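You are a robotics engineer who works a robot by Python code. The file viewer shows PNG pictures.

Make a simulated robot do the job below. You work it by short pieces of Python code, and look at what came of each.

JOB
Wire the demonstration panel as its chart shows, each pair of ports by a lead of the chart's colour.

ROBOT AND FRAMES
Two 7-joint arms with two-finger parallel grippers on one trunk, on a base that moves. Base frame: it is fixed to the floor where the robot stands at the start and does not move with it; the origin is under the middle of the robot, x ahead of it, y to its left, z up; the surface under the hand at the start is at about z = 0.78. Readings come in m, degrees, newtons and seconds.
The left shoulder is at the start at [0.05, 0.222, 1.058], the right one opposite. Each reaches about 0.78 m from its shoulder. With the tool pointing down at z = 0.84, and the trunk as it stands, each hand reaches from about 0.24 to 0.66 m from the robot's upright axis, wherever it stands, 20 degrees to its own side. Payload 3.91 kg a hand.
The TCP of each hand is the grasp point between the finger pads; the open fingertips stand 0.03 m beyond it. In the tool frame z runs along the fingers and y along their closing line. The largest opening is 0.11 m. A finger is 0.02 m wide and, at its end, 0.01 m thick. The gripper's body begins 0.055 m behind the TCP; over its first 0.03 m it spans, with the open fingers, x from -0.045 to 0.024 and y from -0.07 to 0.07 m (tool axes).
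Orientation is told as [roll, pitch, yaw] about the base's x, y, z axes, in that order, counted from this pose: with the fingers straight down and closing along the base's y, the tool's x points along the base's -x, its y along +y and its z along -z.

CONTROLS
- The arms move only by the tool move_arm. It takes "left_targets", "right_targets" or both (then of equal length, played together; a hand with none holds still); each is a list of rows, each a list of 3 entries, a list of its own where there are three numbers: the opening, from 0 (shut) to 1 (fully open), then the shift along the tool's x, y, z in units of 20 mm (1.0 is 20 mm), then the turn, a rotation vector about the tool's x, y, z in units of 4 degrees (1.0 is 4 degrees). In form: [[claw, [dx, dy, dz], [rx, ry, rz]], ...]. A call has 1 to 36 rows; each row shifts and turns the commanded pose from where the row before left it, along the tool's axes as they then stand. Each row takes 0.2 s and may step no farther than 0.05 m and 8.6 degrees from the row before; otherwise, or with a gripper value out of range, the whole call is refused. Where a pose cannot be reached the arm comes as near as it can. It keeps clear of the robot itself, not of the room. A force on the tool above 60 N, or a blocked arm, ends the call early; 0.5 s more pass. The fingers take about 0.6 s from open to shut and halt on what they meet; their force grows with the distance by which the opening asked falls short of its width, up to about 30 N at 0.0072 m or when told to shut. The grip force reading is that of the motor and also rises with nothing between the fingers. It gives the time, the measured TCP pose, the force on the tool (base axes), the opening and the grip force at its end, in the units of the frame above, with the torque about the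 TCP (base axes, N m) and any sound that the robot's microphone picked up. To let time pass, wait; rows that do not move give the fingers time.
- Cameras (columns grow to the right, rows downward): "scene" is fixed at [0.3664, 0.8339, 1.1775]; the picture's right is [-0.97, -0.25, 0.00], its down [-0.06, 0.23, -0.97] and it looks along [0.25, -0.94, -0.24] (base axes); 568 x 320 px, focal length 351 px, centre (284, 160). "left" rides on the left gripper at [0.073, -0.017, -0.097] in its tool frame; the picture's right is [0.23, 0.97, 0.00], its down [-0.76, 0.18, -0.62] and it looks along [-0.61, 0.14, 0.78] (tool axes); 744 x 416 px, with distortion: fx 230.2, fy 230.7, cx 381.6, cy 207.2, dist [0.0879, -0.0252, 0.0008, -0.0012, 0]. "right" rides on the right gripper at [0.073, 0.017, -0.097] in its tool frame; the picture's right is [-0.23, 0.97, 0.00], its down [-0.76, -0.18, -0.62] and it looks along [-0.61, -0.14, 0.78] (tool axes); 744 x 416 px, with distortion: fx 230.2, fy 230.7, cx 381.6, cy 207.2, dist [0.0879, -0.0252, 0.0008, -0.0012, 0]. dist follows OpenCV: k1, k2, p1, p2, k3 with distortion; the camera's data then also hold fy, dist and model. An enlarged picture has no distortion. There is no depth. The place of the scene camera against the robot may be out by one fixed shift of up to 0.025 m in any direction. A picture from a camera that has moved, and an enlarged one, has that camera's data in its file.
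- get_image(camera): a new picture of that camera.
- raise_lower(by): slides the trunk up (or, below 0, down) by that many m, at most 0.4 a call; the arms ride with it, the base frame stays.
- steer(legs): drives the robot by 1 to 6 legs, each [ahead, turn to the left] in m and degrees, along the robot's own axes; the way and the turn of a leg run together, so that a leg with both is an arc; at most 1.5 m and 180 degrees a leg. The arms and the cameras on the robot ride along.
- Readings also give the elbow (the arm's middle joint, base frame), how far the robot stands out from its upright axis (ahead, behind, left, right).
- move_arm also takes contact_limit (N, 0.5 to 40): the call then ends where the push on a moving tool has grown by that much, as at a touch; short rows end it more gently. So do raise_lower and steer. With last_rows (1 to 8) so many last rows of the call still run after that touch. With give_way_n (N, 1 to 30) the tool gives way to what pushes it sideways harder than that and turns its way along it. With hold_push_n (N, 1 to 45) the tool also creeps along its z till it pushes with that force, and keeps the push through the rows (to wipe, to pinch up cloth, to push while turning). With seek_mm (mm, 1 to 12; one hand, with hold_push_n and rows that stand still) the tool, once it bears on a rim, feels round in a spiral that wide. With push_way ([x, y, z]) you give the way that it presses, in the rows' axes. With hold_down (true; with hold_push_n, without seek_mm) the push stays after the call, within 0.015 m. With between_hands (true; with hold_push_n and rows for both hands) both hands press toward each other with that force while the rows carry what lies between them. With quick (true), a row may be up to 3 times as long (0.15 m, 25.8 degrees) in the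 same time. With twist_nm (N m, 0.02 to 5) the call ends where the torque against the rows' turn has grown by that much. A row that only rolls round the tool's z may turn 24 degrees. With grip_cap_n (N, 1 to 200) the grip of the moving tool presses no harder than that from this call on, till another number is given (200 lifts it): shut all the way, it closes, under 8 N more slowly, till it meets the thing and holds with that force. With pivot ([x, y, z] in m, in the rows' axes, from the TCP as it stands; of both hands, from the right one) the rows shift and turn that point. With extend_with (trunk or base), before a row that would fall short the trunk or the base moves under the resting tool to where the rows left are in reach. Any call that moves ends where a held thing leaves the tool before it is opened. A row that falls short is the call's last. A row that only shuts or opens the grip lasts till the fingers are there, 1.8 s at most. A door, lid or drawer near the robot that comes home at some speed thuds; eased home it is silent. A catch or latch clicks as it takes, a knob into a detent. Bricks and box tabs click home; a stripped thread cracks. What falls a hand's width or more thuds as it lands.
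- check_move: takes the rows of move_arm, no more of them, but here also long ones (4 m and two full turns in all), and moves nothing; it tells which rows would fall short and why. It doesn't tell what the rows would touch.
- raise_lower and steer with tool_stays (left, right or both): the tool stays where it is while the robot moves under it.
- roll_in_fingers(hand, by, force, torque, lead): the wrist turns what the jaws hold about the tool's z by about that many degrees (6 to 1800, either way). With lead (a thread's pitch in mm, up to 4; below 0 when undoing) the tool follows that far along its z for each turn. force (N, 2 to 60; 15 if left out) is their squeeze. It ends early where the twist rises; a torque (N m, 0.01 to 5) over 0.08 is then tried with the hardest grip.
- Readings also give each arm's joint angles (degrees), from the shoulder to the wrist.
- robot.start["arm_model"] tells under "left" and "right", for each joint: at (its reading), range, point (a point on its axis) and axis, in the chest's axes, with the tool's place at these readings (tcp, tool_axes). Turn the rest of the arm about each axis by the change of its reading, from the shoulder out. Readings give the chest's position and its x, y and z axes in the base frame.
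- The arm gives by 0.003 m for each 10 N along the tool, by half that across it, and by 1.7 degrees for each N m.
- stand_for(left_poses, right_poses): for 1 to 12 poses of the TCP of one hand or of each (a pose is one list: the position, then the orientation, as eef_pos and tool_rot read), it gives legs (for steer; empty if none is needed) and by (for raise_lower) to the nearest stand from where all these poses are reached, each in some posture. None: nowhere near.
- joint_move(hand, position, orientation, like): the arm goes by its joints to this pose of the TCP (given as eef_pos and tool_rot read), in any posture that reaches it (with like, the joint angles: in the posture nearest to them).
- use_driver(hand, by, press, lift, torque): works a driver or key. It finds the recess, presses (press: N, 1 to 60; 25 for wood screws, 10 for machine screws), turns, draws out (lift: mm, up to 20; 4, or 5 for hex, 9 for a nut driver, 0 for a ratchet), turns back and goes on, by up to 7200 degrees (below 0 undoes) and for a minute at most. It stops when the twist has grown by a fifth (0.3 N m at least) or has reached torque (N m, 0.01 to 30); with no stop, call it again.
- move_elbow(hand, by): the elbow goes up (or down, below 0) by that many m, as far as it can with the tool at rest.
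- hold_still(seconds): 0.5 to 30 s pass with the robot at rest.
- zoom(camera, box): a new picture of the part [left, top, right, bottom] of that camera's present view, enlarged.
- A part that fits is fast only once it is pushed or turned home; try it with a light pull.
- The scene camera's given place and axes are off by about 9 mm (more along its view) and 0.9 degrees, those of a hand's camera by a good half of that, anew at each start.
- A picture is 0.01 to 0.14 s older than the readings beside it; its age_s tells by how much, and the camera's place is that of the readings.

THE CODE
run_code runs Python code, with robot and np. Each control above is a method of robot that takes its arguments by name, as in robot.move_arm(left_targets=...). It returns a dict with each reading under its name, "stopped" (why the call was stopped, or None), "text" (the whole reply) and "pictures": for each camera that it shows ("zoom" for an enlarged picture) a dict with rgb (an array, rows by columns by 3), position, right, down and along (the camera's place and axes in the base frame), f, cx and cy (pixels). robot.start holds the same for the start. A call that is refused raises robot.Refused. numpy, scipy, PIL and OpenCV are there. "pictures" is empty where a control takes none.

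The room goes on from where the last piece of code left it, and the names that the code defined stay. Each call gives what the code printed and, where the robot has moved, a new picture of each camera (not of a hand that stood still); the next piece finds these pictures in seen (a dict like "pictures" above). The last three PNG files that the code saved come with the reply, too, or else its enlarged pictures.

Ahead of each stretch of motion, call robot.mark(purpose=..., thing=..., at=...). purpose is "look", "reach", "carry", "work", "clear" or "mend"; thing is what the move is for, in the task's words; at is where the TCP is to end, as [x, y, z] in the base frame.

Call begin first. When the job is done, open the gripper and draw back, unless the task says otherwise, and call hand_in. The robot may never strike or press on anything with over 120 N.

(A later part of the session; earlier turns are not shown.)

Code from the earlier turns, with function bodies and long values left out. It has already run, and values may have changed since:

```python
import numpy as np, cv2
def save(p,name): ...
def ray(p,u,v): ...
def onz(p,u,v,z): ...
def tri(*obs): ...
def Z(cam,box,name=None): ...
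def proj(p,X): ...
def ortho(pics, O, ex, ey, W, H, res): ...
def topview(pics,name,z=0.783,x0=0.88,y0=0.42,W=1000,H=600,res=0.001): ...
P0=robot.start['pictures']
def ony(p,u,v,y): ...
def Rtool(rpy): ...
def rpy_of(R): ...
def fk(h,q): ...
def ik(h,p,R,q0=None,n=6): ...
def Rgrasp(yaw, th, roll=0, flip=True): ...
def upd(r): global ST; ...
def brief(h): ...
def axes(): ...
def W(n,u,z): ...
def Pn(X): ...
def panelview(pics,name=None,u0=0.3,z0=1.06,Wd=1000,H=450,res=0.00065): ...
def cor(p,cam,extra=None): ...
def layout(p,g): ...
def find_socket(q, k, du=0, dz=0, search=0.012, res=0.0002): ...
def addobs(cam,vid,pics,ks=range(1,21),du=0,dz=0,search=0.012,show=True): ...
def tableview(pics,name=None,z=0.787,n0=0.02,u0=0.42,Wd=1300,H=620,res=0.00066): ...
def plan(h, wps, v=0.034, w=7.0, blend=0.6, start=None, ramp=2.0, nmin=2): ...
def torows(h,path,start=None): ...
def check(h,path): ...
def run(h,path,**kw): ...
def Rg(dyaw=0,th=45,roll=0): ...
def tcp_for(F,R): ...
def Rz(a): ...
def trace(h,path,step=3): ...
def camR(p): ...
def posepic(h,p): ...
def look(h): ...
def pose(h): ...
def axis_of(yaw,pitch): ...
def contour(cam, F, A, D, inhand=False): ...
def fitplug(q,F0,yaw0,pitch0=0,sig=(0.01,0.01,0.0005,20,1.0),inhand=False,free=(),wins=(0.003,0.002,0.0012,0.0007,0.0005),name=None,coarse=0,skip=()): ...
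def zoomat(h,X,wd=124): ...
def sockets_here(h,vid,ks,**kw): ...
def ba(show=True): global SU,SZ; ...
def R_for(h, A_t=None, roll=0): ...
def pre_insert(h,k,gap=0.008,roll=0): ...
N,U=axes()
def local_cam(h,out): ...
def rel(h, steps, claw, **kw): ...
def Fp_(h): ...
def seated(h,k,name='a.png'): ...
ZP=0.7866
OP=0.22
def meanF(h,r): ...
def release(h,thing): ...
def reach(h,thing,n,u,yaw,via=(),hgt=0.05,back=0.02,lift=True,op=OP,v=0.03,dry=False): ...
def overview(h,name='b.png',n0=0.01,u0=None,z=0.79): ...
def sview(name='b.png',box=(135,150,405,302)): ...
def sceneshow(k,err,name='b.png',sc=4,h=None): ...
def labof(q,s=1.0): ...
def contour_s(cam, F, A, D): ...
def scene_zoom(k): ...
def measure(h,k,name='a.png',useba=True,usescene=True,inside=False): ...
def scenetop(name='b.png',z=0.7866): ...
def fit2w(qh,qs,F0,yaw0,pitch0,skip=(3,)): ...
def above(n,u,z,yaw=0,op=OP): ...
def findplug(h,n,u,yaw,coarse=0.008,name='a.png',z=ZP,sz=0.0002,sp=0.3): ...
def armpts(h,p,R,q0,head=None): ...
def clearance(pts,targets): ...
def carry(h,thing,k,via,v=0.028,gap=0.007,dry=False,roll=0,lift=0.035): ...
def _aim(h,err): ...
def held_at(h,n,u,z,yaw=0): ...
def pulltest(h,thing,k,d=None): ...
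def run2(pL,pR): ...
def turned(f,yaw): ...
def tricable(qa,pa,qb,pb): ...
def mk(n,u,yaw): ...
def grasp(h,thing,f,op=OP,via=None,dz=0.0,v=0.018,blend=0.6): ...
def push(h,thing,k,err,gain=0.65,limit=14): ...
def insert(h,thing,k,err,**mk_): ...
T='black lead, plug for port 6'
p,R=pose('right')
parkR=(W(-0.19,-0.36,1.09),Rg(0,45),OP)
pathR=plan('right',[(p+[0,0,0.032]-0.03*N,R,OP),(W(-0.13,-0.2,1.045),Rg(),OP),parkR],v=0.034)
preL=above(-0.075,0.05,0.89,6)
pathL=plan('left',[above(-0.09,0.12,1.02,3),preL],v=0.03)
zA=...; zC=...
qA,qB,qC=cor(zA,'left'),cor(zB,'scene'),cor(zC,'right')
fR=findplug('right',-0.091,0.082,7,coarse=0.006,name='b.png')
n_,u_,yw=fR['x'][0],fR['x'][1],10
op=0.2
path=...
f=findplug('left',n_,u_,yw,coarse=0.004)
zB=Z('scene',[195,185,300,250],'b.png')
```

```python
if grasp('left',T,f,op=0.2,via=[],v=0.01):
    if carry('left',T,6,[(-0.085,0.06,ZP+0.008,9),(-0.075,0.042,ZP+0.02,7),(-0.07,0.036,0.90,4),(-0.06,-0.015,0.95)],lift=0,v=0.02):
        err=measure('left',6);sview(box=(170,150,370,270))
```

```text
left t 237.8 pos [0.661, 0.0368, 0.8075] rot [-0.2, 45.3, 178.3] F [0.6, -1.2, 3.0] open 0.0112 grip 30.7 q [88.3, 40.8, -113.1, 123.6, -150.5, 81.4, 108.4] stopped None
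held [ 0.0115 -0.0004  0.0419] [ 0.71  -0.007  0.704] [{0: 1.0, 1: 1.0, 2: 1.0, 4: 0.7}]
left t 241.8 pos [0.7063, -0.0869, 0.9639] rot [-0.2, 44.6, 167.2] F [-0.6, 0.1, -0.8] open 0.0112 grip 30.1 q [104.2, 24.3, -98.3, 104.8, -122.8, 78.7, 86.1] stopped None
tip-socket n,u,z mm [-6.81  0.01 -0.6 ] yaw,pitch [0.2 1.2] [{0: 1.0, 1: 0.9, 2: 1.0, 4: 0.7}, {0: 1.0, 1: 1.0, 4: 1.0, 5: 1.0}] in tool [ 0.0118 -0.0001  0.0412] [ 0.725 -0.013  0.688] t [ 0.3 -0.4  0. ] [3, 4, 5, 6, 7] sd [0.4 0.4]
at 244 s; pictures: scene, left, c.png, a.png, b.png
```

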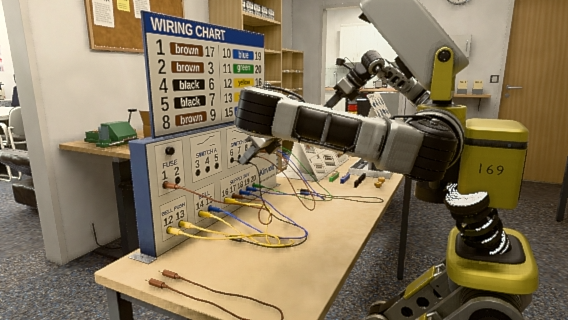

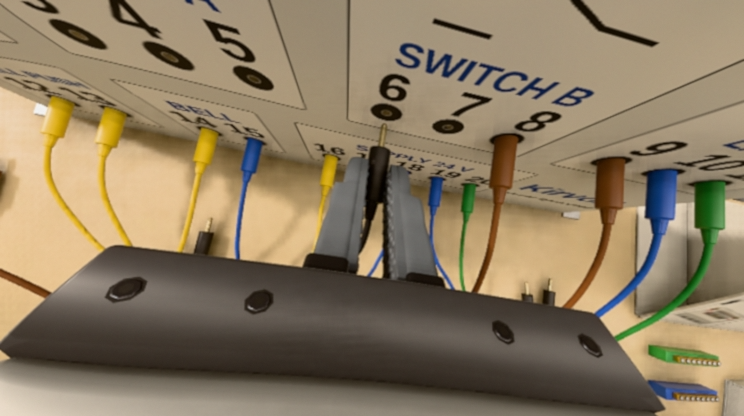

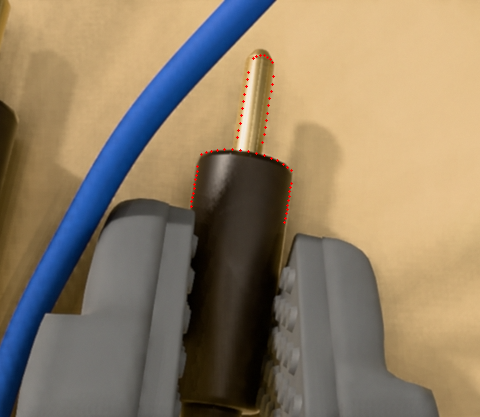

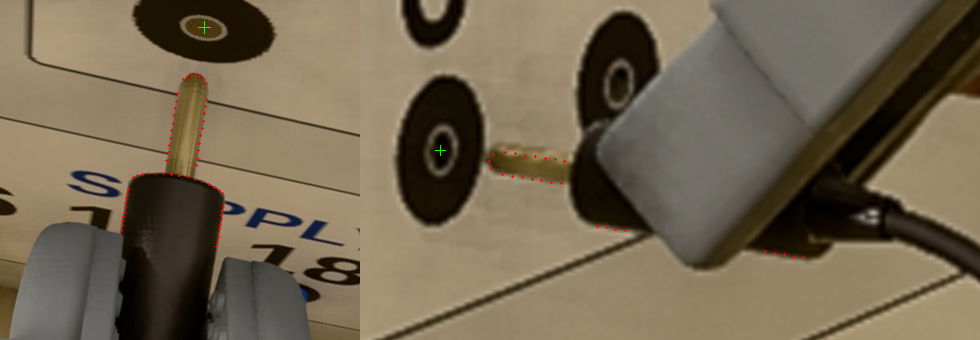

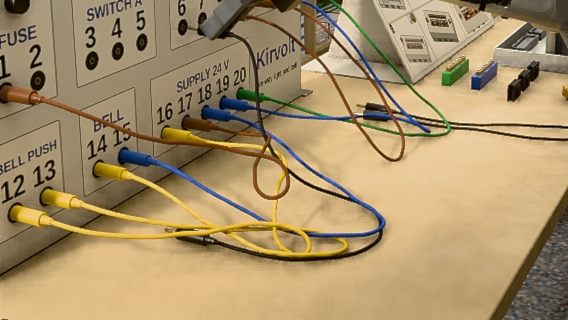

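```python
ok=insert('left',T,6,err+[0,0,0.0003]);print(ok)
zB=Z('scene',[195,190,310,260],'b.png');look('right');zC=Z('right',[100,150,260,310],'c.png')
```

```text
push: stopped in row 16  snap [-3.4  1.2  1. ]
pull: [ 1.2  1.2 -0.5] None
face-socket n,u,z mm [-0.15 -0.09 -1.56] yaw,pitch [0.5 0.8] [{0: 0.9, 2: 0.7}] in tool [ 0.0118 -0.0001  0.0412] [ 0.725 -0.013  0.688] t [ 1.1 -0.5 -0.7] [3, 4, 5, 7] sd [0.4 0.4]
True
at 249 s; pictures: scene, left, a.png, b.png, c.png
```

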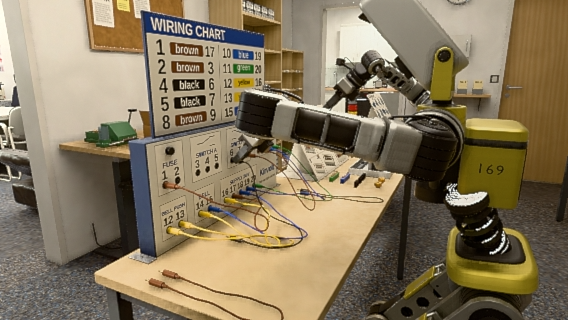

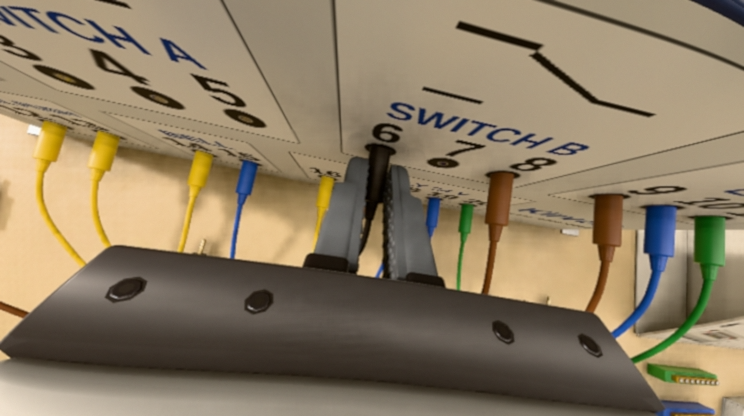

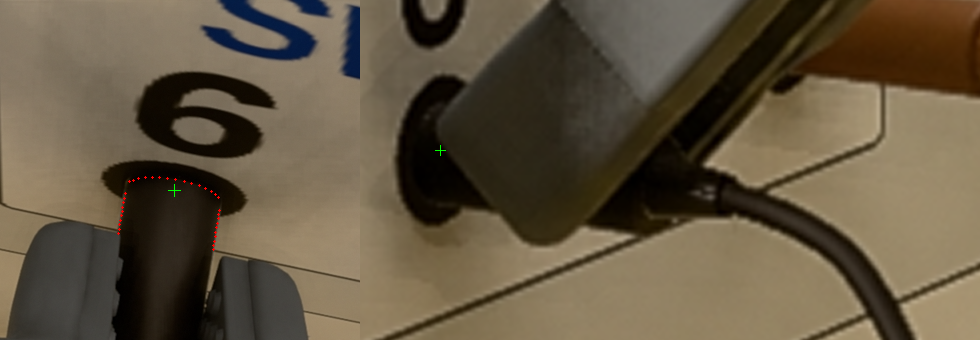

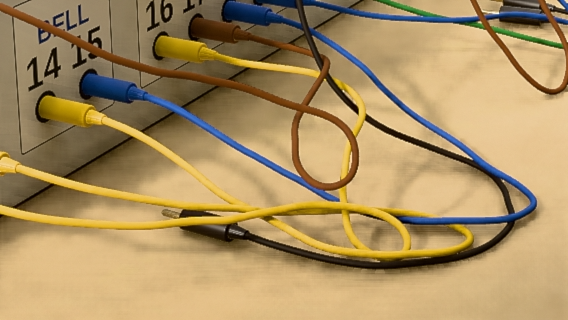

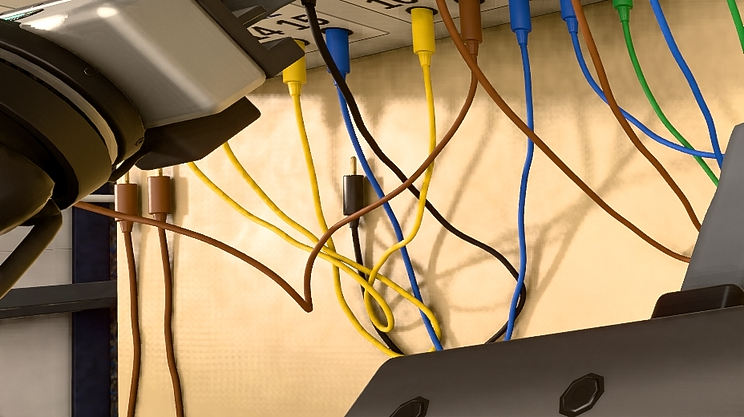

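```python
qB,qC=cor(zB,'scene'),cor(zC,'right')
print('blue15');print(tricable(qC,[(345,115),(360,160),(380,195),(397,230),(410,270),(422,305)],qB,[(150,98),(200,122),(250,152),(300,182),(340,202),(400,218),(450,220)]).round(3))
print('yellow14');print(tricable(qC,[(299,115),(309,165),(319,210),(332,255),(337,285)],qB,[(107,121),(150,142),(190,172),(230,200),(280,224),(320,245),(370,256)]).round(3))
print('yellow13');print(tricable(qC,[(230,152),(260,192),(295,223),(325,248),(360,268)],qB,[(22,168),(80,182),(150,196),(220,207),(290,211),(350,211),(420,216)]).round(3))
print('brown1');print(tricable(qC,[(100,210),(170,227),(230,250),(270,275),(300,302)],qB,[(0,3),(50,28),(110,57),(180,76),(250,93),(310,110),(345,128),(356,155)]).round(3))
print('brown17');print(tricable(qC,[(470,95),(445,140),(410,182),(370,208),(335,228),(312,262)],qB,[(245,35),(290,47),(322,58),(322,78),(303,110),(295,145),(303,175),(325,187)]).round(3))
fL=findplug('right',-0.098,0.114,0,coarse=0.01,name='b.png')
```

```text
blue15
[[-0.064  0.076  0.829  0.715]
 [-0.097  0.076  0.819  0.252]
 [-0.124  0.074  0.807  0.187]
 [-0.152  0.072  0.796  0.128]
 [-0.184  0.07   0.79   0.616]
 [-0.212  0.064  0.786  0.571]]
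yellow14
[[-0.057  0.115  0.83   0.247]
 [-0.094  0.12   0.82   0.341]
 [-0.128  0.125  0.81   0.636]
 [-0.163  0.126  0.801  0.184]
 [-0.186  0.129  0.797  0.564]]
yellow13
[[-0.074  0.181  0.829  0.872]
 [-0.107  0.164  0.821  0.912]
 [-0.135  0.145  0.812  0.191]
 [-0.157  0.126  0.807  0.521]
 [-0.176  0.103  0.8    0.305]]
brown1
[[-0.119  0.18   0.9    0.876]
 [-0.135  0.15   0.884  0.455]
 [-0.155  0.123  0.87   0.527]
 [-0.175  0.106  0.859  0.45 ]
 [-0.196  0.102  0.844  0.687]]
brown17
[[-0.071 -0.034  0.833  0.264]
 [-0.101 -0.016  0.838  0.566]
 [-0.126  0.012  0.84   0.248]
 [-0.138  0.049  0.838  0.059]
 [-0.149  0.073  0.843  0.322]
 [-0.168  0.109  0.83   0.281]]
plug [-0.1     0.1205  0.7865 -2.8328 -0.0783] {0: 0.69, 1: 1.0, 2: 1.0, 3: 0.5, 4: 1.0}
at 249 s; pictures: b.png
```

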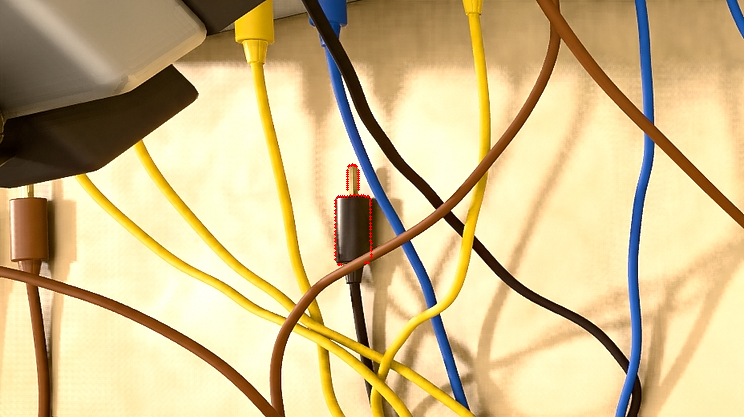

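```python
T='black lead, plug for port 4';n_,u_,yw=fL['x'][0],fL['x'][1],-2.8
release('left','black lead, port 6');p,R=pose('left')
path=plan('left',[(p+[0,0,0.03]-0.025*N,R,OP),above(-0.06,0.06,0.965,-1,0.14),above(-0.088,0.098,0.90,yw,0.07),above(-0.09,0.098,0.85,yw,0.07)],v=0.028)
path+=plan('left',[above(-0.092,0.098,ZP+0.018,yw,0.07),above(n_,u_,ZP+0.016,yw,0.2)],v=0.013,blend=0.3,start=path[-1],ramp=1)
c=check('left',path);print(len(path),c)
if 'every row' in c:
    robot.mark(purpose='reach',thing=T,at=tcp_for(W(n_,u_,ZP),Rg(yw)).round(3).tolist())
    r=run('left',path);brief('left')
    f=findplug('left',n_,u_,yw,coarse=0.004);zB=Z('scene',[175,170,310,260],'b.png')
```

```text
19 every row is in reach
left t 254.0 pos [0.6651, 0.0883, 0.8238] rot [0.5, 45.2, 165.3] F [0.3, -1.1, 0.8] open 0.0216 grip 0.1 q [88.2, 60.5, -111.1, 130.0, -153.6, 64.0, 88.4] stopped None
plug [ -0.0995   0.1225   0.7864 -10.5192   0.017 ] {0: 0.61, 1: 1.0, 2: 1.0, 3: 0.17, 4: 1.0}
at 254 s; pictures: scene, left, a.png, b.png
```

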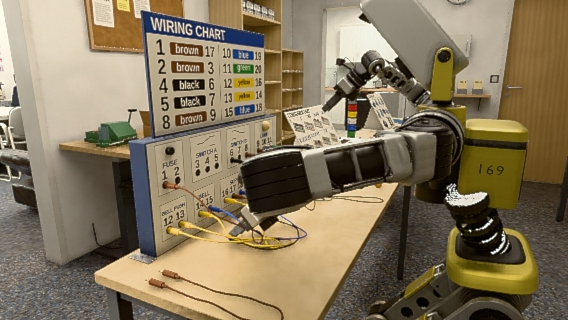

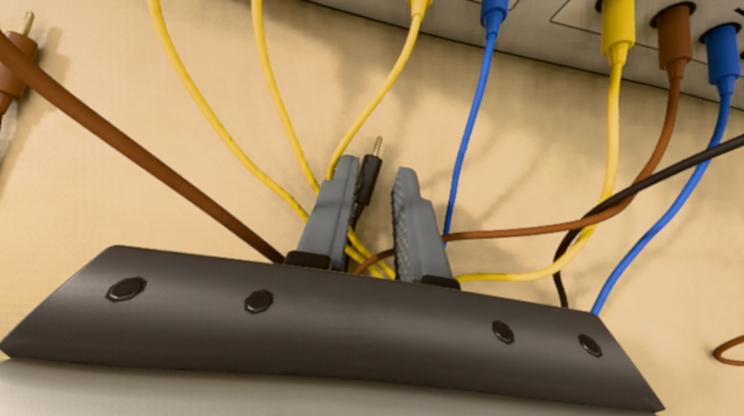

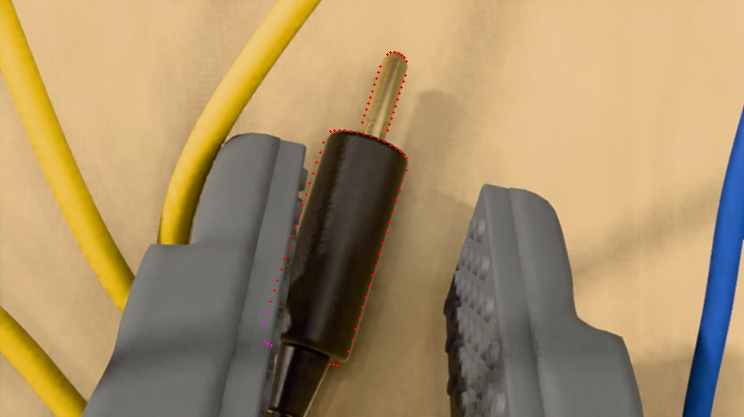

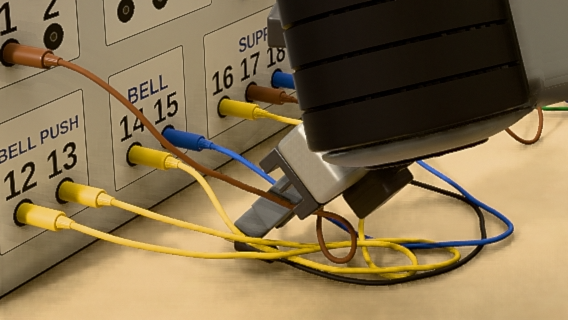

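```python
f=findplug('left',f['x'][0],f['x'][1],f['x'][3],coarse=0.002,name=None)
ok=grasp('left',T,f,op=0.21,via=[above(f['x'][0],f['x'][1],ZP+0.0145,f['x'][3],0.21)],v=0.008,blend=0.2)
zB=Z('scene',[190,200,300,262],'b.png')
```

```text
plug [ -0.0995   0.1225   0.7864 -10.556    0.0189] {0: 0.64, 1: 1.0, 2: 1.0, 3: 0.17, 4: 1.0}
left t 255.8 pos [0.6686, 0.0956, 0.8097] rot [0.1, 45.0, 157.5] F [-0.7, -0.7, -0.2] open 0.0116 grip 30.1 q [87.3, 64.3, -112.6, 127.8, -154.1, 53.6, 80.0] stopped None
held [ 0.0113 -0.0001  0.0432] [ 0.699 -0.001  0.715] [{0: 1.0, 1: 0.9, 2: 0.9, 4: 1.0}]
at 256 s; pictures: scene, left, c.png, b.png
```

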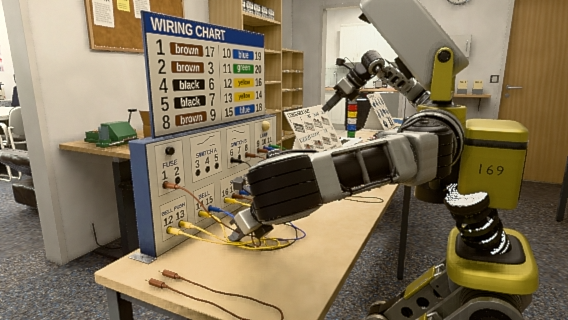

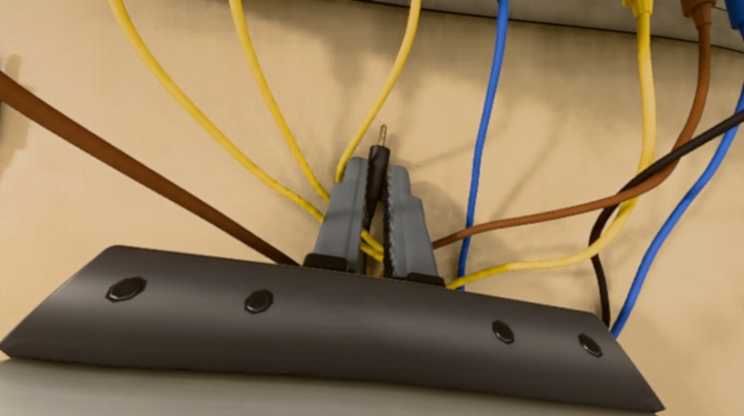

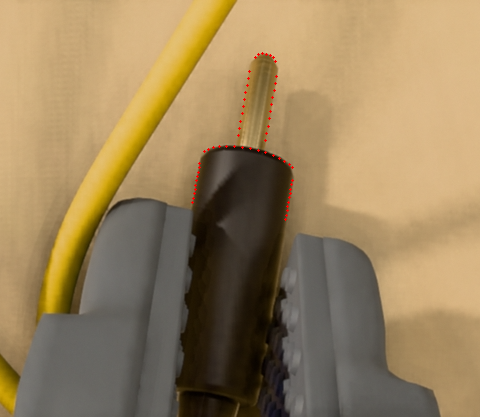

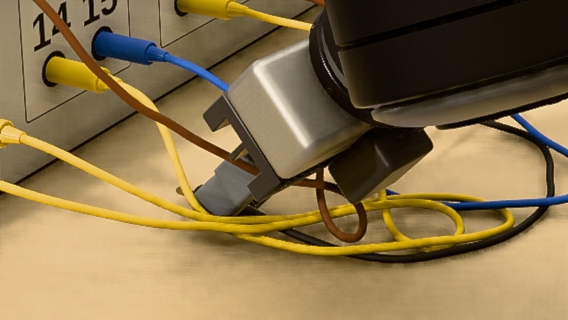

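```python
wps=[held_at('left',-0.09,0.103,ZP+0.008,-8),held_at('left',-0.075,0.096,ZP+0.025,-5),held_at('left',-0.066,0.093,0.885,-2)]
path=plan('left',wps,v=0.012,blend=0.5)
robot.mark(purpose='carry',thing=T,at=pre_insert('left',4)[0].round(3).tolist())
r=run('left',path,contact_limit=4);brief('left');print(r.get('heard'))
sview('c.png',box=(150,150,350,270))
if not r['stopped'] and np.linalg.norm(Fp_('left'))<2.5:
    if carry('left',T,4,[(-0.06,0.082,0.94)],lift=0,v=0.02):
        err=measure('left',4);sview(box=(150,140,370,270))
```

```text
left t 261.2 pos [0.6896, 0.0511, 0.9073] rot [-0.1, 45.5, 165.8] F [0.6, -0.6, -1.0] open 0.0116 grip 30.2 q [98.9, 53.3, -103.6, 126.3, -135.1, 70.7, 82.5] stopped None
None
left t 263.5 pos [0.7261, 0.0252, 0.9678] rot [0.1, 45.5, 168.0] F [0.2, -0.2, -0.5] open 0.0116 grip 30.3 q [104.2, 45.9, -98.4, 115.4, -124.4, 73.6, 77.0] stopped None
tip-socket n,u,z mm [-8.28  0.25  0.93] yaw,pitch [ 0.2 -1.3] [{0: 1.0, 1: 1.0, 2: 1.0, 4: 1.0}, {0: 1.0, 1: 0.9, 4: 0.7, 5: 1.0}] in tool [0.0113 0.0001 0.0431] [ 0.686 -0.003  0.728] t [ 1.  -0.8  0.2] [2, 3, 4, 5, 7] sd [0.4 0.4]
at 264 s; pictures: scene, left, c.png, a.png, b.png
```

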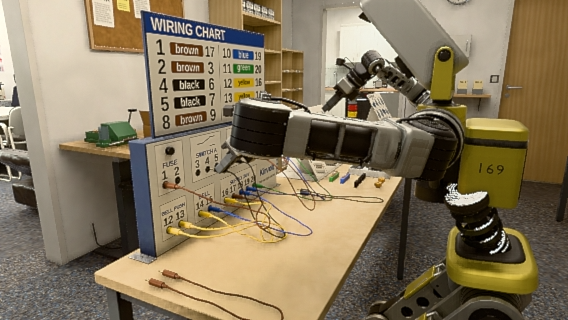

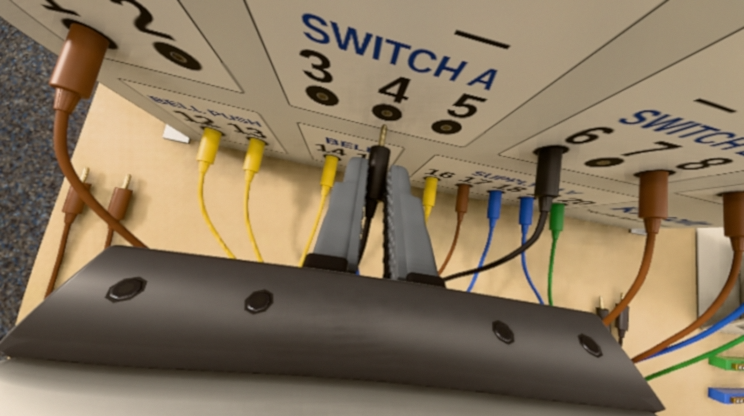

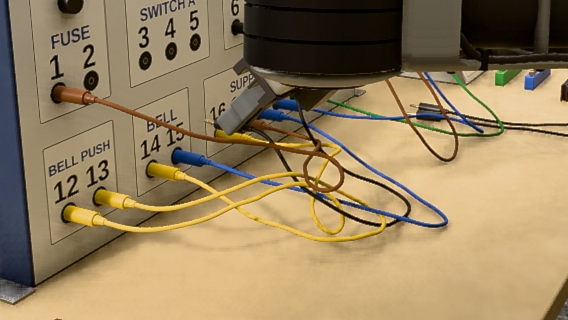

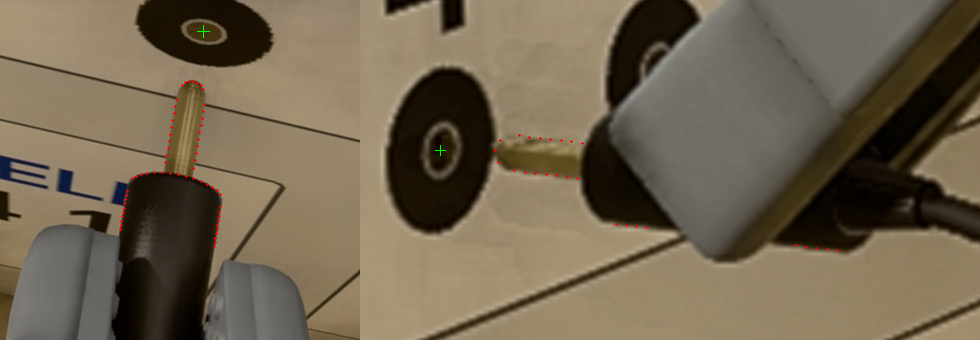

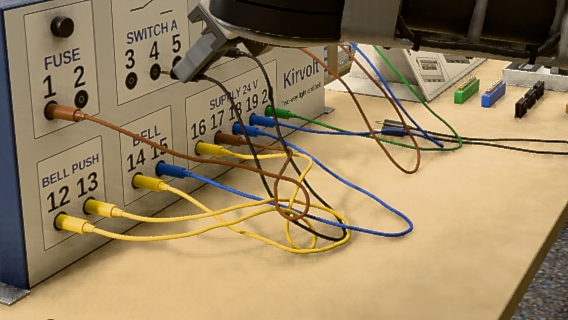

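```python
ok=insert('left',T,4,err);print(ok)
look('right');zC=Z('right',[240,100,460,290],'c.png');zB=Z('scene',[265,150,365,215],'b.png')
```

```text
tip-socket n,u,z mm [-2.85 -0.21  0.48] yaw,pitch [ 0.2 -1.3] [{0: 1.0, 1: 1.0, 2: 1.0, 4: 1.0}, {0: 1.0, 1: 1.0, 4: 1.0, 5: 1.0}] in tool [0.0112 0.0001 0.0432] [ 0.684 -0.003  0.73 ] t [-0.7 -0.6  1.2] [2, 3, 4, 5, 7] sd [0.4 0.4]
push: stopped in row 13  snap [-3.8 -0.8  0.1]
pull: [ 2.7 -1.8 -0.9] None
face-socket n,u,z mm [-0.33 -0.   -0.5 ] yaw,pitch [-0.2 -0.9] [{0: 1.0, 2: 0.6}] in tool [0.0112 0.0001 0.0432] [ 0.684 -0.003  0.73 ] t [-0.5  0.5  0.1] [2, 3, 5, 7] sd [0.4 0.4]
True
at 268 s; pictures: scene, left, a.png, c.png, b.png
```

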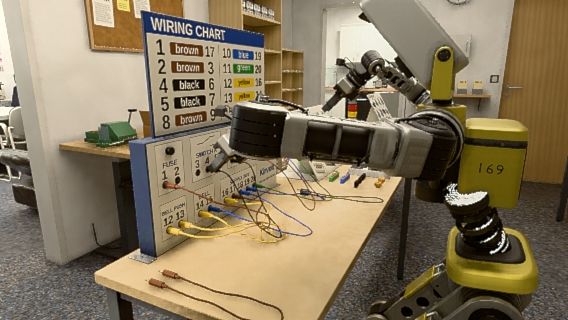

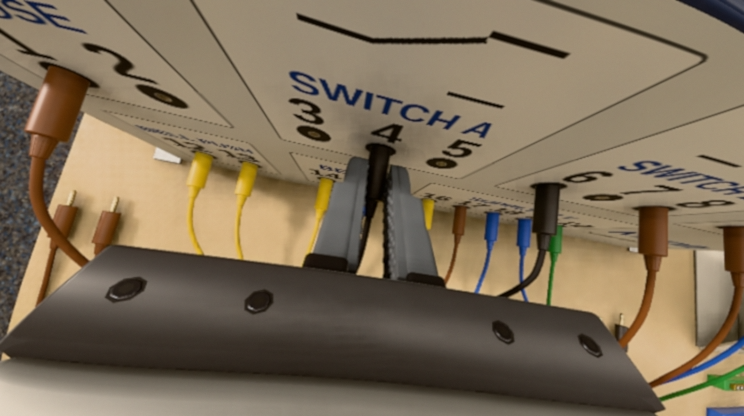

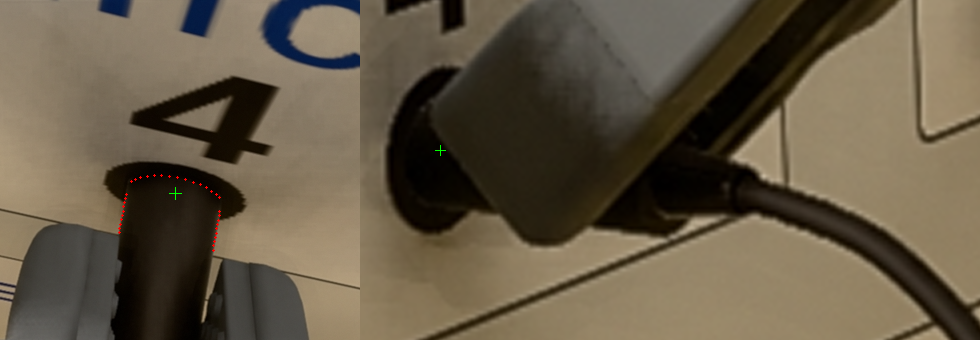

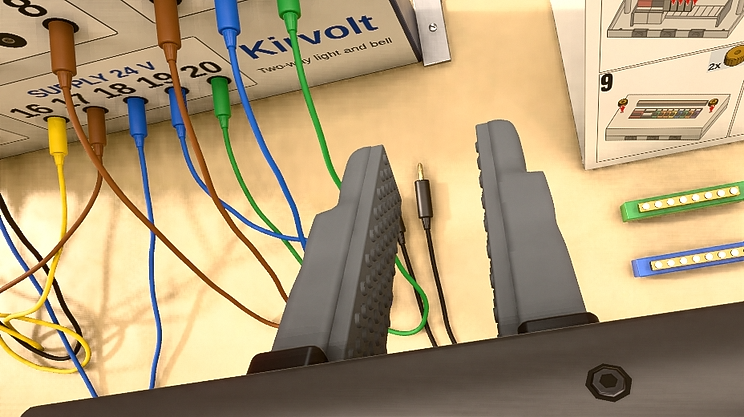

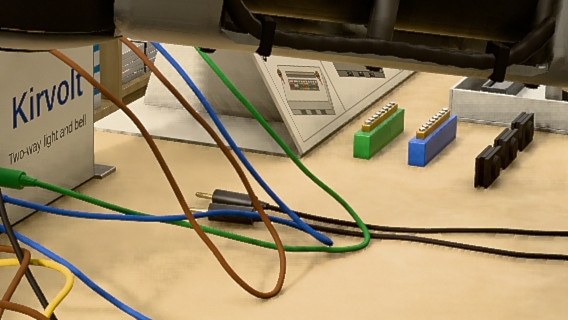

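```python
T='brown lead, plug for port 3';n_,u_,yw=-0.068,0.35,0
release('left','black lead, port 4')
if reach('left',T,n_,u_,yw,via=[above(-0.075,0.2,0.985),above(-0.075,0.335,0.94)],hgt=0.06,back=0.0,v=0.034):
    f=findplug('left',n_,u_,yw,coarse=0.008)
```

```text
left t 272.2 pos [0.7424, 0.3034, 0.8671] rot [0.4, 45.0, 168.4] F [-0.5, 0.3, -0.4] open 0.0244 grip 0.1 q [91.6, 89.5, -102.6, 110.0, -117.9, 39.1, 35.1] stopped None
plug [-0.0678  0.3523  0.7864  0.388   0.2449] {0: 0.53, 1: 0.55, 2: 1.0, 3: 0.0, 4: 1.0}
at 272 s; pictures: scene, left, a.png
```

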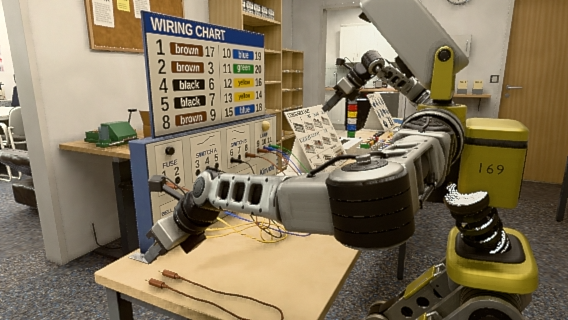

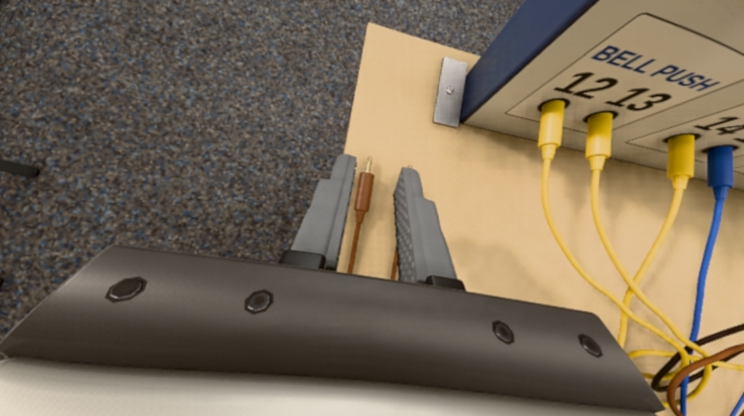

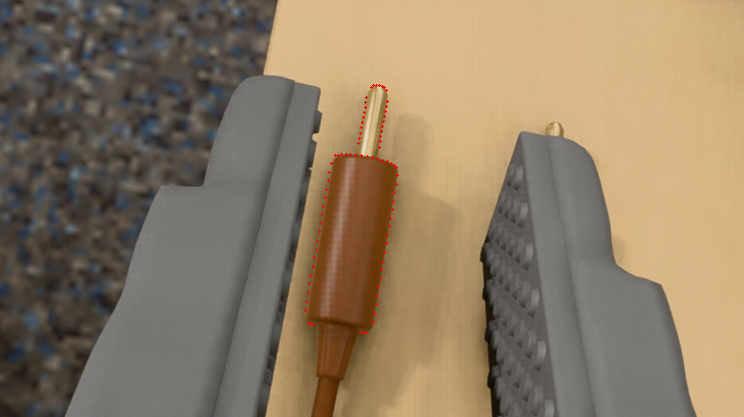

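```python
if grasp('left',T,f):
    if carry('left',T,3,[(-0.08,0.335,0.92),(-0.085,0.25,0.99),(-0.07,0.14,0.982)],v=0.03):
        err=measure('left',3);sview(box=(110,150,370,320))
```

```text
left t 274.2 pos [0.7432, 0.3049, 0.8102] rot [-0.2, 44.8, 168.2] F [-0.3, -0.3, 0.4] open 0.0117 grip 29.7 q [84.2, 86.1, -106.3, 106.9, -130.2, 30.9, 46.1] stopped None
held [ 0.011  -0.0005  0.042 ] [ 0.707 -0.012  0.706] [{0: 1.0, 1: 0.6, 2: 1.0, 4: 0.9}]
left t 278.7 pos [0.7364, 0.0634, 0.9667] rot [-0.3, 44.9, 167.3] F [-0.6, -0.1, -0.4] open 0.0117 grip 29.9 q [103.6, 52.9, -97.3, 115.7, -122.6, 70.8, 69.8] stopped None
tip-socket n,u,z mm [-6.93  0.8   0.48] yaw,pitch [0.4 0.1] [{0: 1.0, 1: 1.0, 2: 1.0, 4: 1.0}, {0: 1.0, 1: 0.9, 4: 1.0, 5: 1.0}] in tool [ 0.0111 -0.0004  0.0417] [ 0.708 -0.02   0.706] t [0.5 1.  0.1] [2, 3, 5] sd [0.4 0.5]
at 279 s; pictures: scene, left, c.png, a.png, b.png
```

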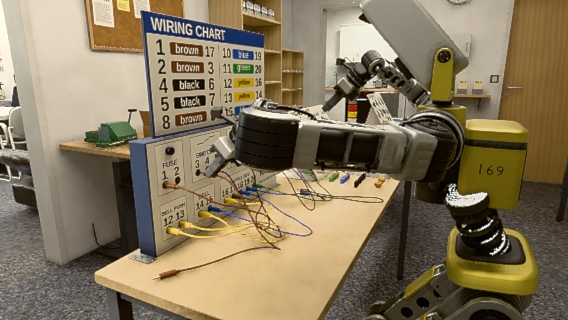

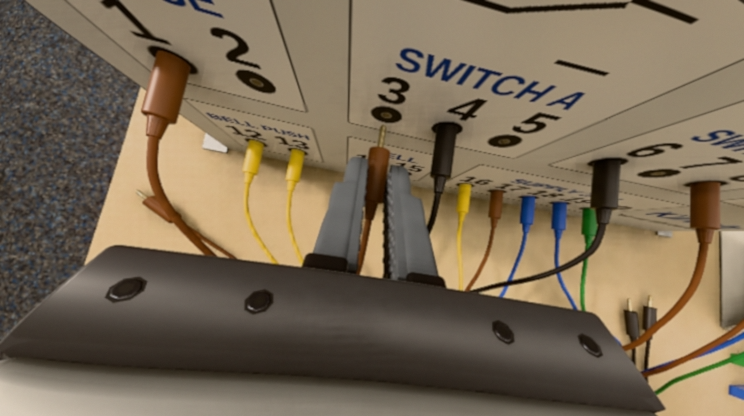

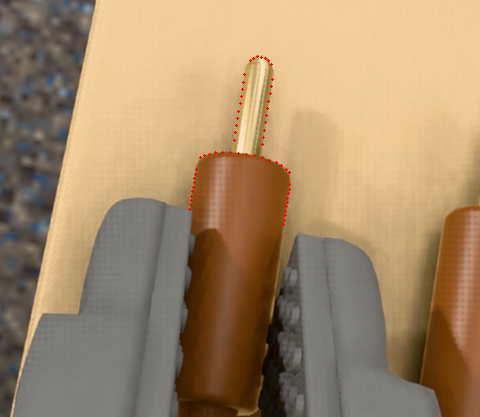

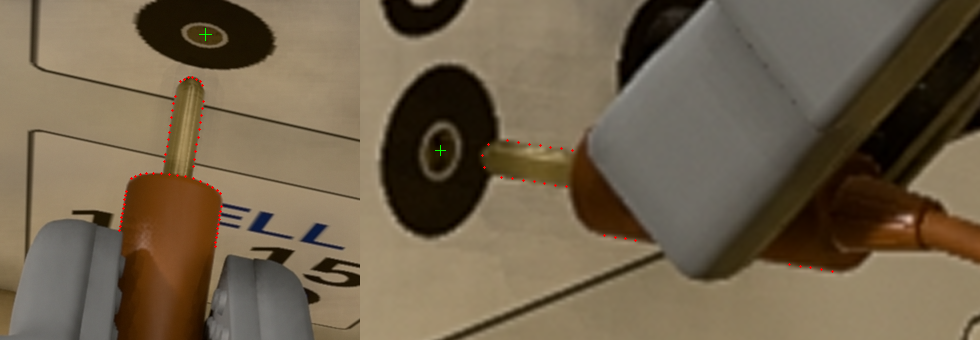

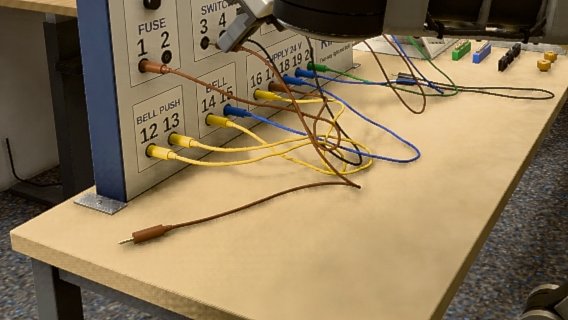

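```python
ok=insert('left',T,3,err);print(ok)
zB=Z('scene',[135,245,230,299]);qB=cor(zB,'scene')
a=Pn(onz(cor(P0['scene'],'scene'),153,279.5,ZP));b=Pn(onz(cor(P0['scene'],'scene'),179,271,ZP));yw=np.degrees(np.arctan2(a[1]-b[1],a[0]-b[0]));print(a,b,yw)
f=fitplug(qB,W(*a)-0.016*axis_of(yw,0),yw,sig=(.02,.02,.0002,30,.3),coarse=0.012,name='b.png');print(f['x'],f['inl'])
```

```text
tip-socket n,u,z mm [-2.6   0.43  0.29] yaw,pitch [0.4 0.1] [{0: 1.0, 1: 1.0, 2: 0.8, 4: 1.0}, {0: 1.0, 1: 0.9, 4: 1.0, 5: 1.0}] in tool [ 0.0111 -0.0004  0.0419] [ 0.709 -0.018  0.705] t [ 0.7 -0.7  0.8] [2, 3, 5] sd [0.4 0.5]
push: stopped in row 13  snap [-4.1  1.9  0.7]
pull: [ 3.5  1.1 -0. ] None
face-socket n,u,z mm [ 0.33 -0.19 -0.63] yaw,pitch [-0.1  0.3] [{0: 1.0, 2: 1.0}] in tool [ 0.0111 -0.0004  0.0419] [ 0.709 -0.018  0.705] t [0.3 0.4 0.3] [2, 5] sd [0.4 0.5]
True
[-0.0663  0.3454  0.7866] [-0.0911  0.2977  0.7866] 62.43826809613428
[-0.0726  0.3319  0.7865 66.1519  0.4331] {0: 1.0, 1: 0.7, 2: 0.47, 3: 0.83, 4: 0.86}
at 284 s; pictures: scene, left, c.png, a.png, b.png
```

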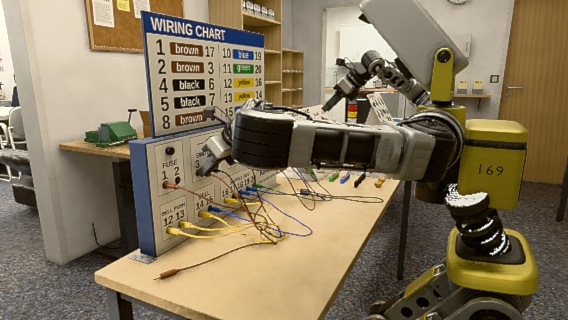

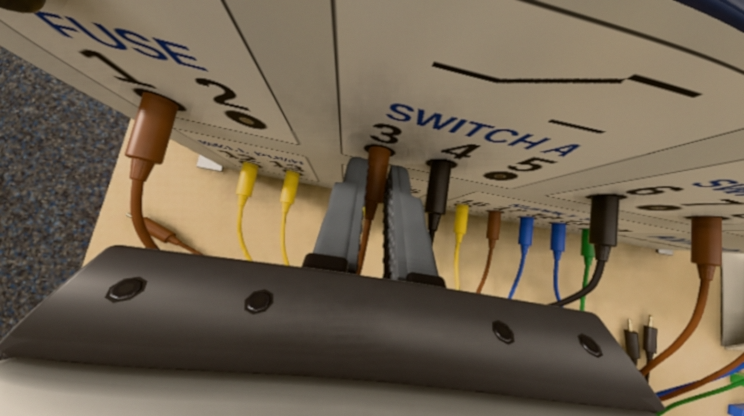

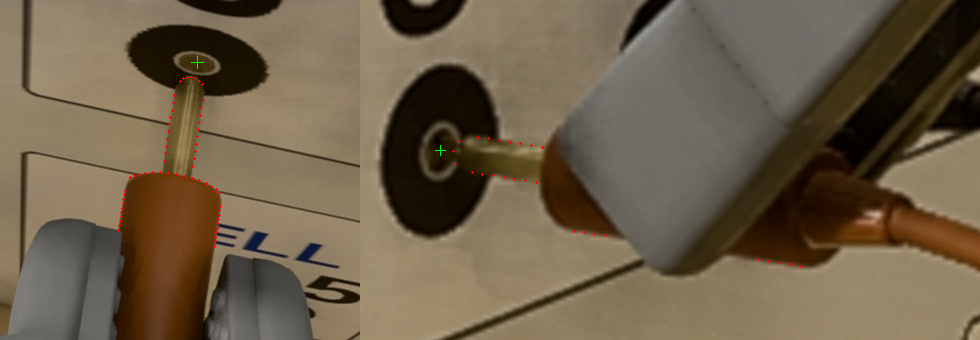

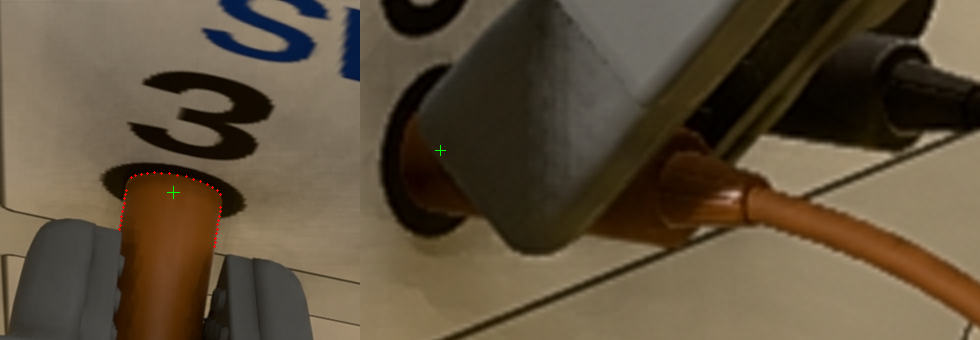

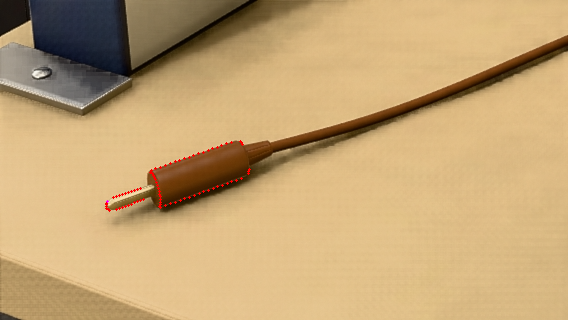

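```python
T='brown lead, plug for port 2';g=turned(f,40);n_,u_=g['x'][0],g['x'][1]
release('left','brown lead, port 3')
if reach('left',T,n_,u_,40,via=[above(-0.08,0.21,0.99,15,0.27),above(n_-0.008,u_,0.955,38,0.33)],hgt=0.06,back=0.0,op=0.33,v=0.032):
    f=findplug('left',f['x'][0],f['x'][1],f['x'][3],coarse=0.006);sview(box=(110,150,330,300))
```

```text
left t 287.7 pos [0.7442, 0.2557, 0.8682] rot [0.2, 44.8, -152.2] F [0.5, -0.3, -0.9] open 0.0369 grip 0.0 q [92.5, 68.8, -103.9, 113.8, -139.6, 79.1, 94.9] stopped None
plug [-0.0738  0.3315  0.7863 66.2447  0.0638] {0: 0.5, 1: 0.5, 2: 1.0, 3: 0.33, 4: 0.29}
at 288 s; pictures: scene, left, a.png, b.png
```

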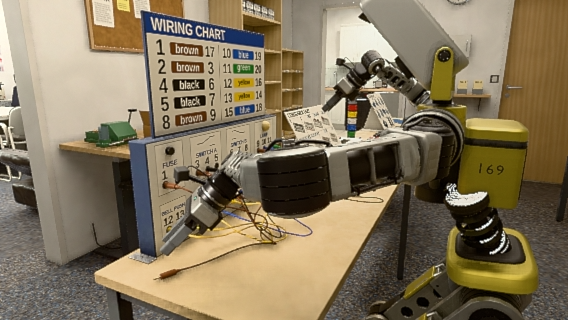

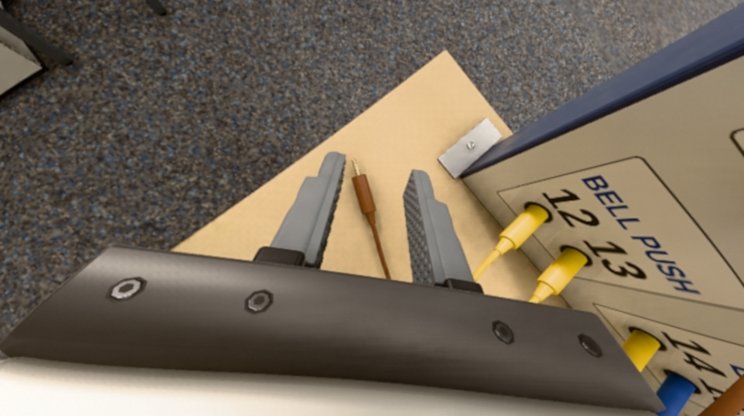

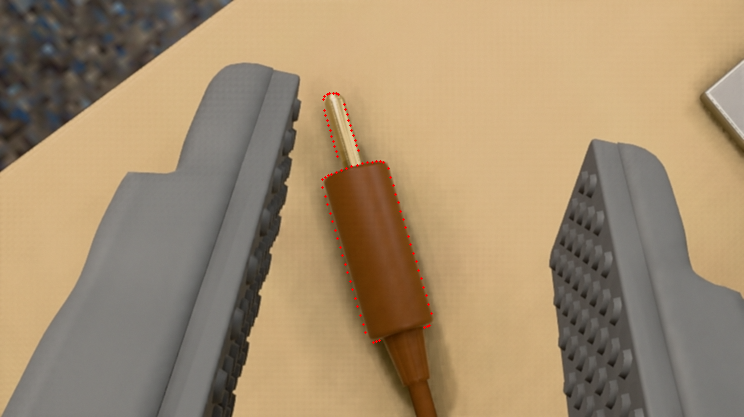

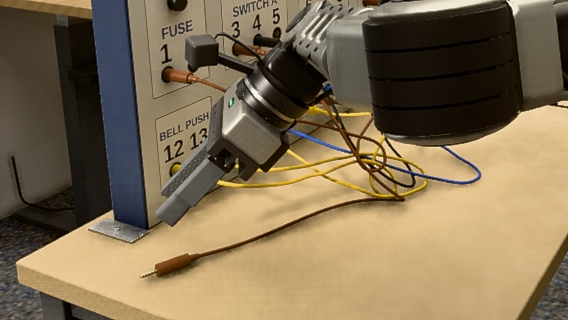

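```python
g=turned(f,43);g['F']=g['F']+0.0015*f['A']
ok=grasp('left',T,g,op=0.31)
```

```text
left t 289.7 pos [0.7456, 0.2546, 0.8102] rot [0.3, 44.9, -148.8] F [-0.6, 0.4, 0.5] open 0.0116 grip 30.3 q [87.6, 64.4, -108.8, 109.5, -144.7, 76.7, 104.5] stopped None
held [0.0108 0.0006 0.0418] [0.709 0.012 0.704] [{0: 1.0, 1: 0.2, 2: 0.9, 4: 0.9}]
at 290 s; pictures: scene, left, c.png
```

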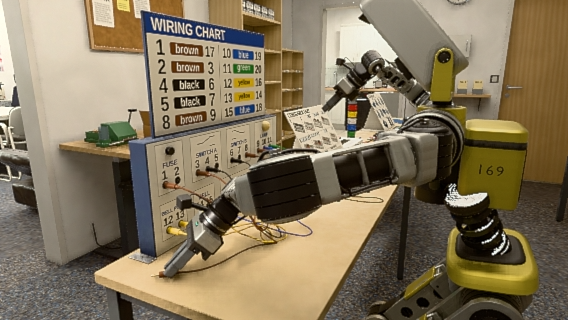

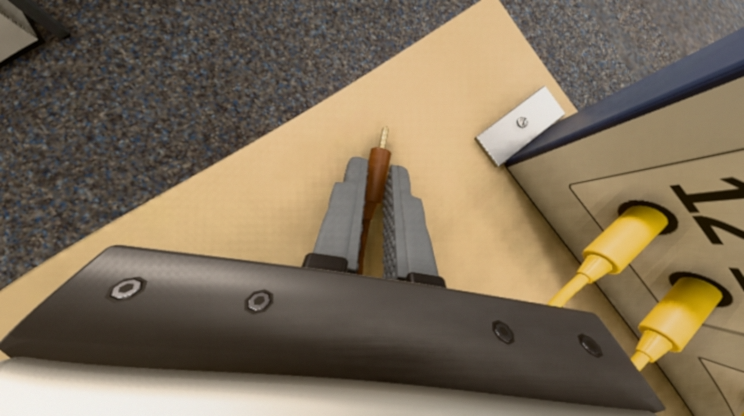

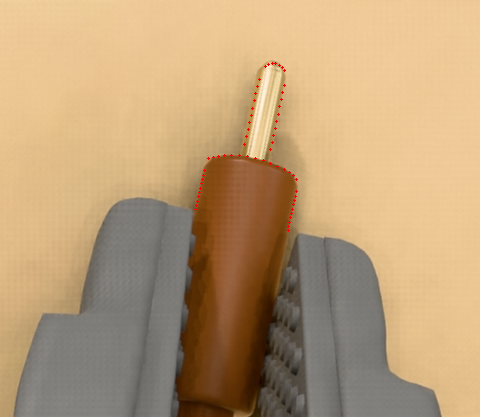

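```python
if carry('left',T,2,[(-0.076,0.335,0.86,38),(-0.078,0.32,0.965,24),(-0.075,0.235,0.995,5),(-0.06,0.192,0.98)],lift=0,v=0.03):
    err=measure('left',2)
```

```text
left t 293.7 pos [0.7496, 0.1352, 0.968] rot [-0.4, 44.9, 168.6] F [0.4, -0.9, -0.4] open 0.0116 grip 29.6 q [103.0, 64.4, -96.5, 115.6, -120.6, 66.6, 60.0] stopped None
tip-socket n,u,z mm [-8.63 -1.07 -0.39] yaw,pitch [-0.2  0.4] [{0: 0.9, 1: 0.8, 2: 0.9, 4: 1.0}, {0: 1.0, 1: 1.0, 4: 0.7, 5: 1.0}] in tool [0.0104 0.0004 0.0426] [0.712 0.018 0.702] t [ 1.   0.4 -0.8] [2, 5] sd [0.4 0.4]
at 294 s; pictures: scene, left, a.png
```

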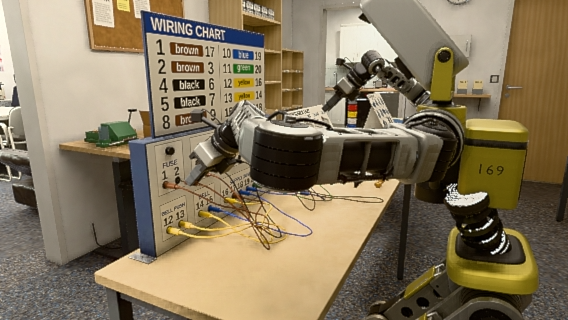

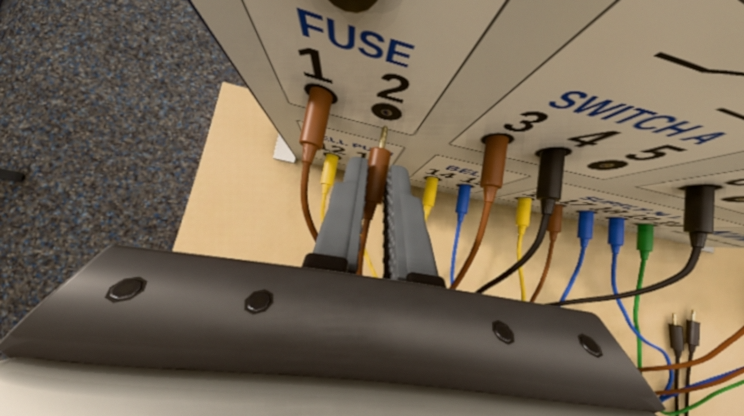

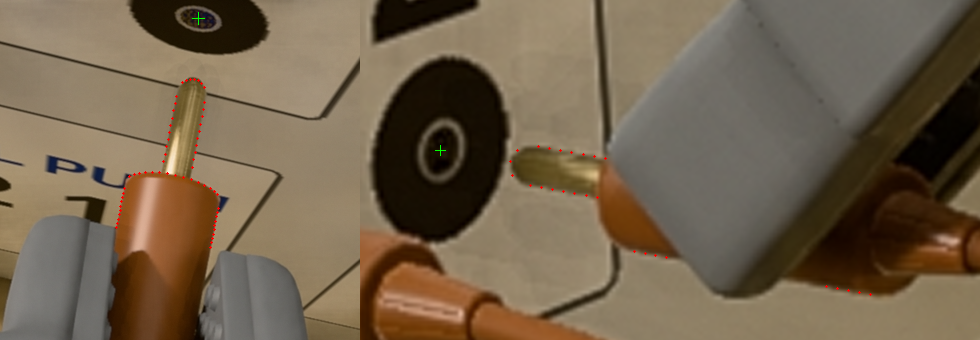

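```python
ok=insert('left',T,2,err);print(ok)
fR=findplug('right',-0.107,-0.309,0,coarse=0.01,name='c.png')
zB=Z('scene',[265,150,365,215],'b.png');qB=cor(zB,'scene')
fL=fitplug(qB,W(-0.116,-0.278,ZP),3,sig=(.02,.02,.0002,30,.3),coarse=0.004);print(fL['x'],fL['inl'])
```

```text
tip-socket n,u,z mm [-2.75  0.32 -0.21] yaw,pitch [-0.1  0.4] [{0: 0.8, 1: 1.0, 2: 0.7, 4: 1.0}, {0: 1.0, 1: 1.0, 4: 1.0, 5: 1.0}] in tool [0.0106 0.0004 0.0424] [0.714 0.016 0.7  ] t [-0.6 -0.1  0.5] [2, 5] sd [0.4 0.4]
push: stopped in row 13  snap [-6.3  0.8  0.5]
pull: [ 5.5 -0.5  0.8] None
face-socket n,u,z mm [ 0.21  0.26 -0.36] yaw,pitch [-0.2  0.8] [{0: 1.0, 2: 1.0}] in tool [0.0106 0.0004 0.0424] [0.714 0.016 0.7  ] t [-0.2  0.2 -0.3] [5] sd [0.4 0.4]
True
plug [-0.1073 -0.3076  0.7864 -2.8227  0.3582] {0: 1.0, 1: 0.6, 2: 1.0, 3: 1.0, 4: 1.0}
[-0.1163 -0.2782  0.7865  5.3648 -0.2976] {0: 1.0, 1: 0.6, 2: 1.0, 3: 0.83, 4: 1.0}
at 299 s; pictures: scene, left, a.png, c.png, b.png
```

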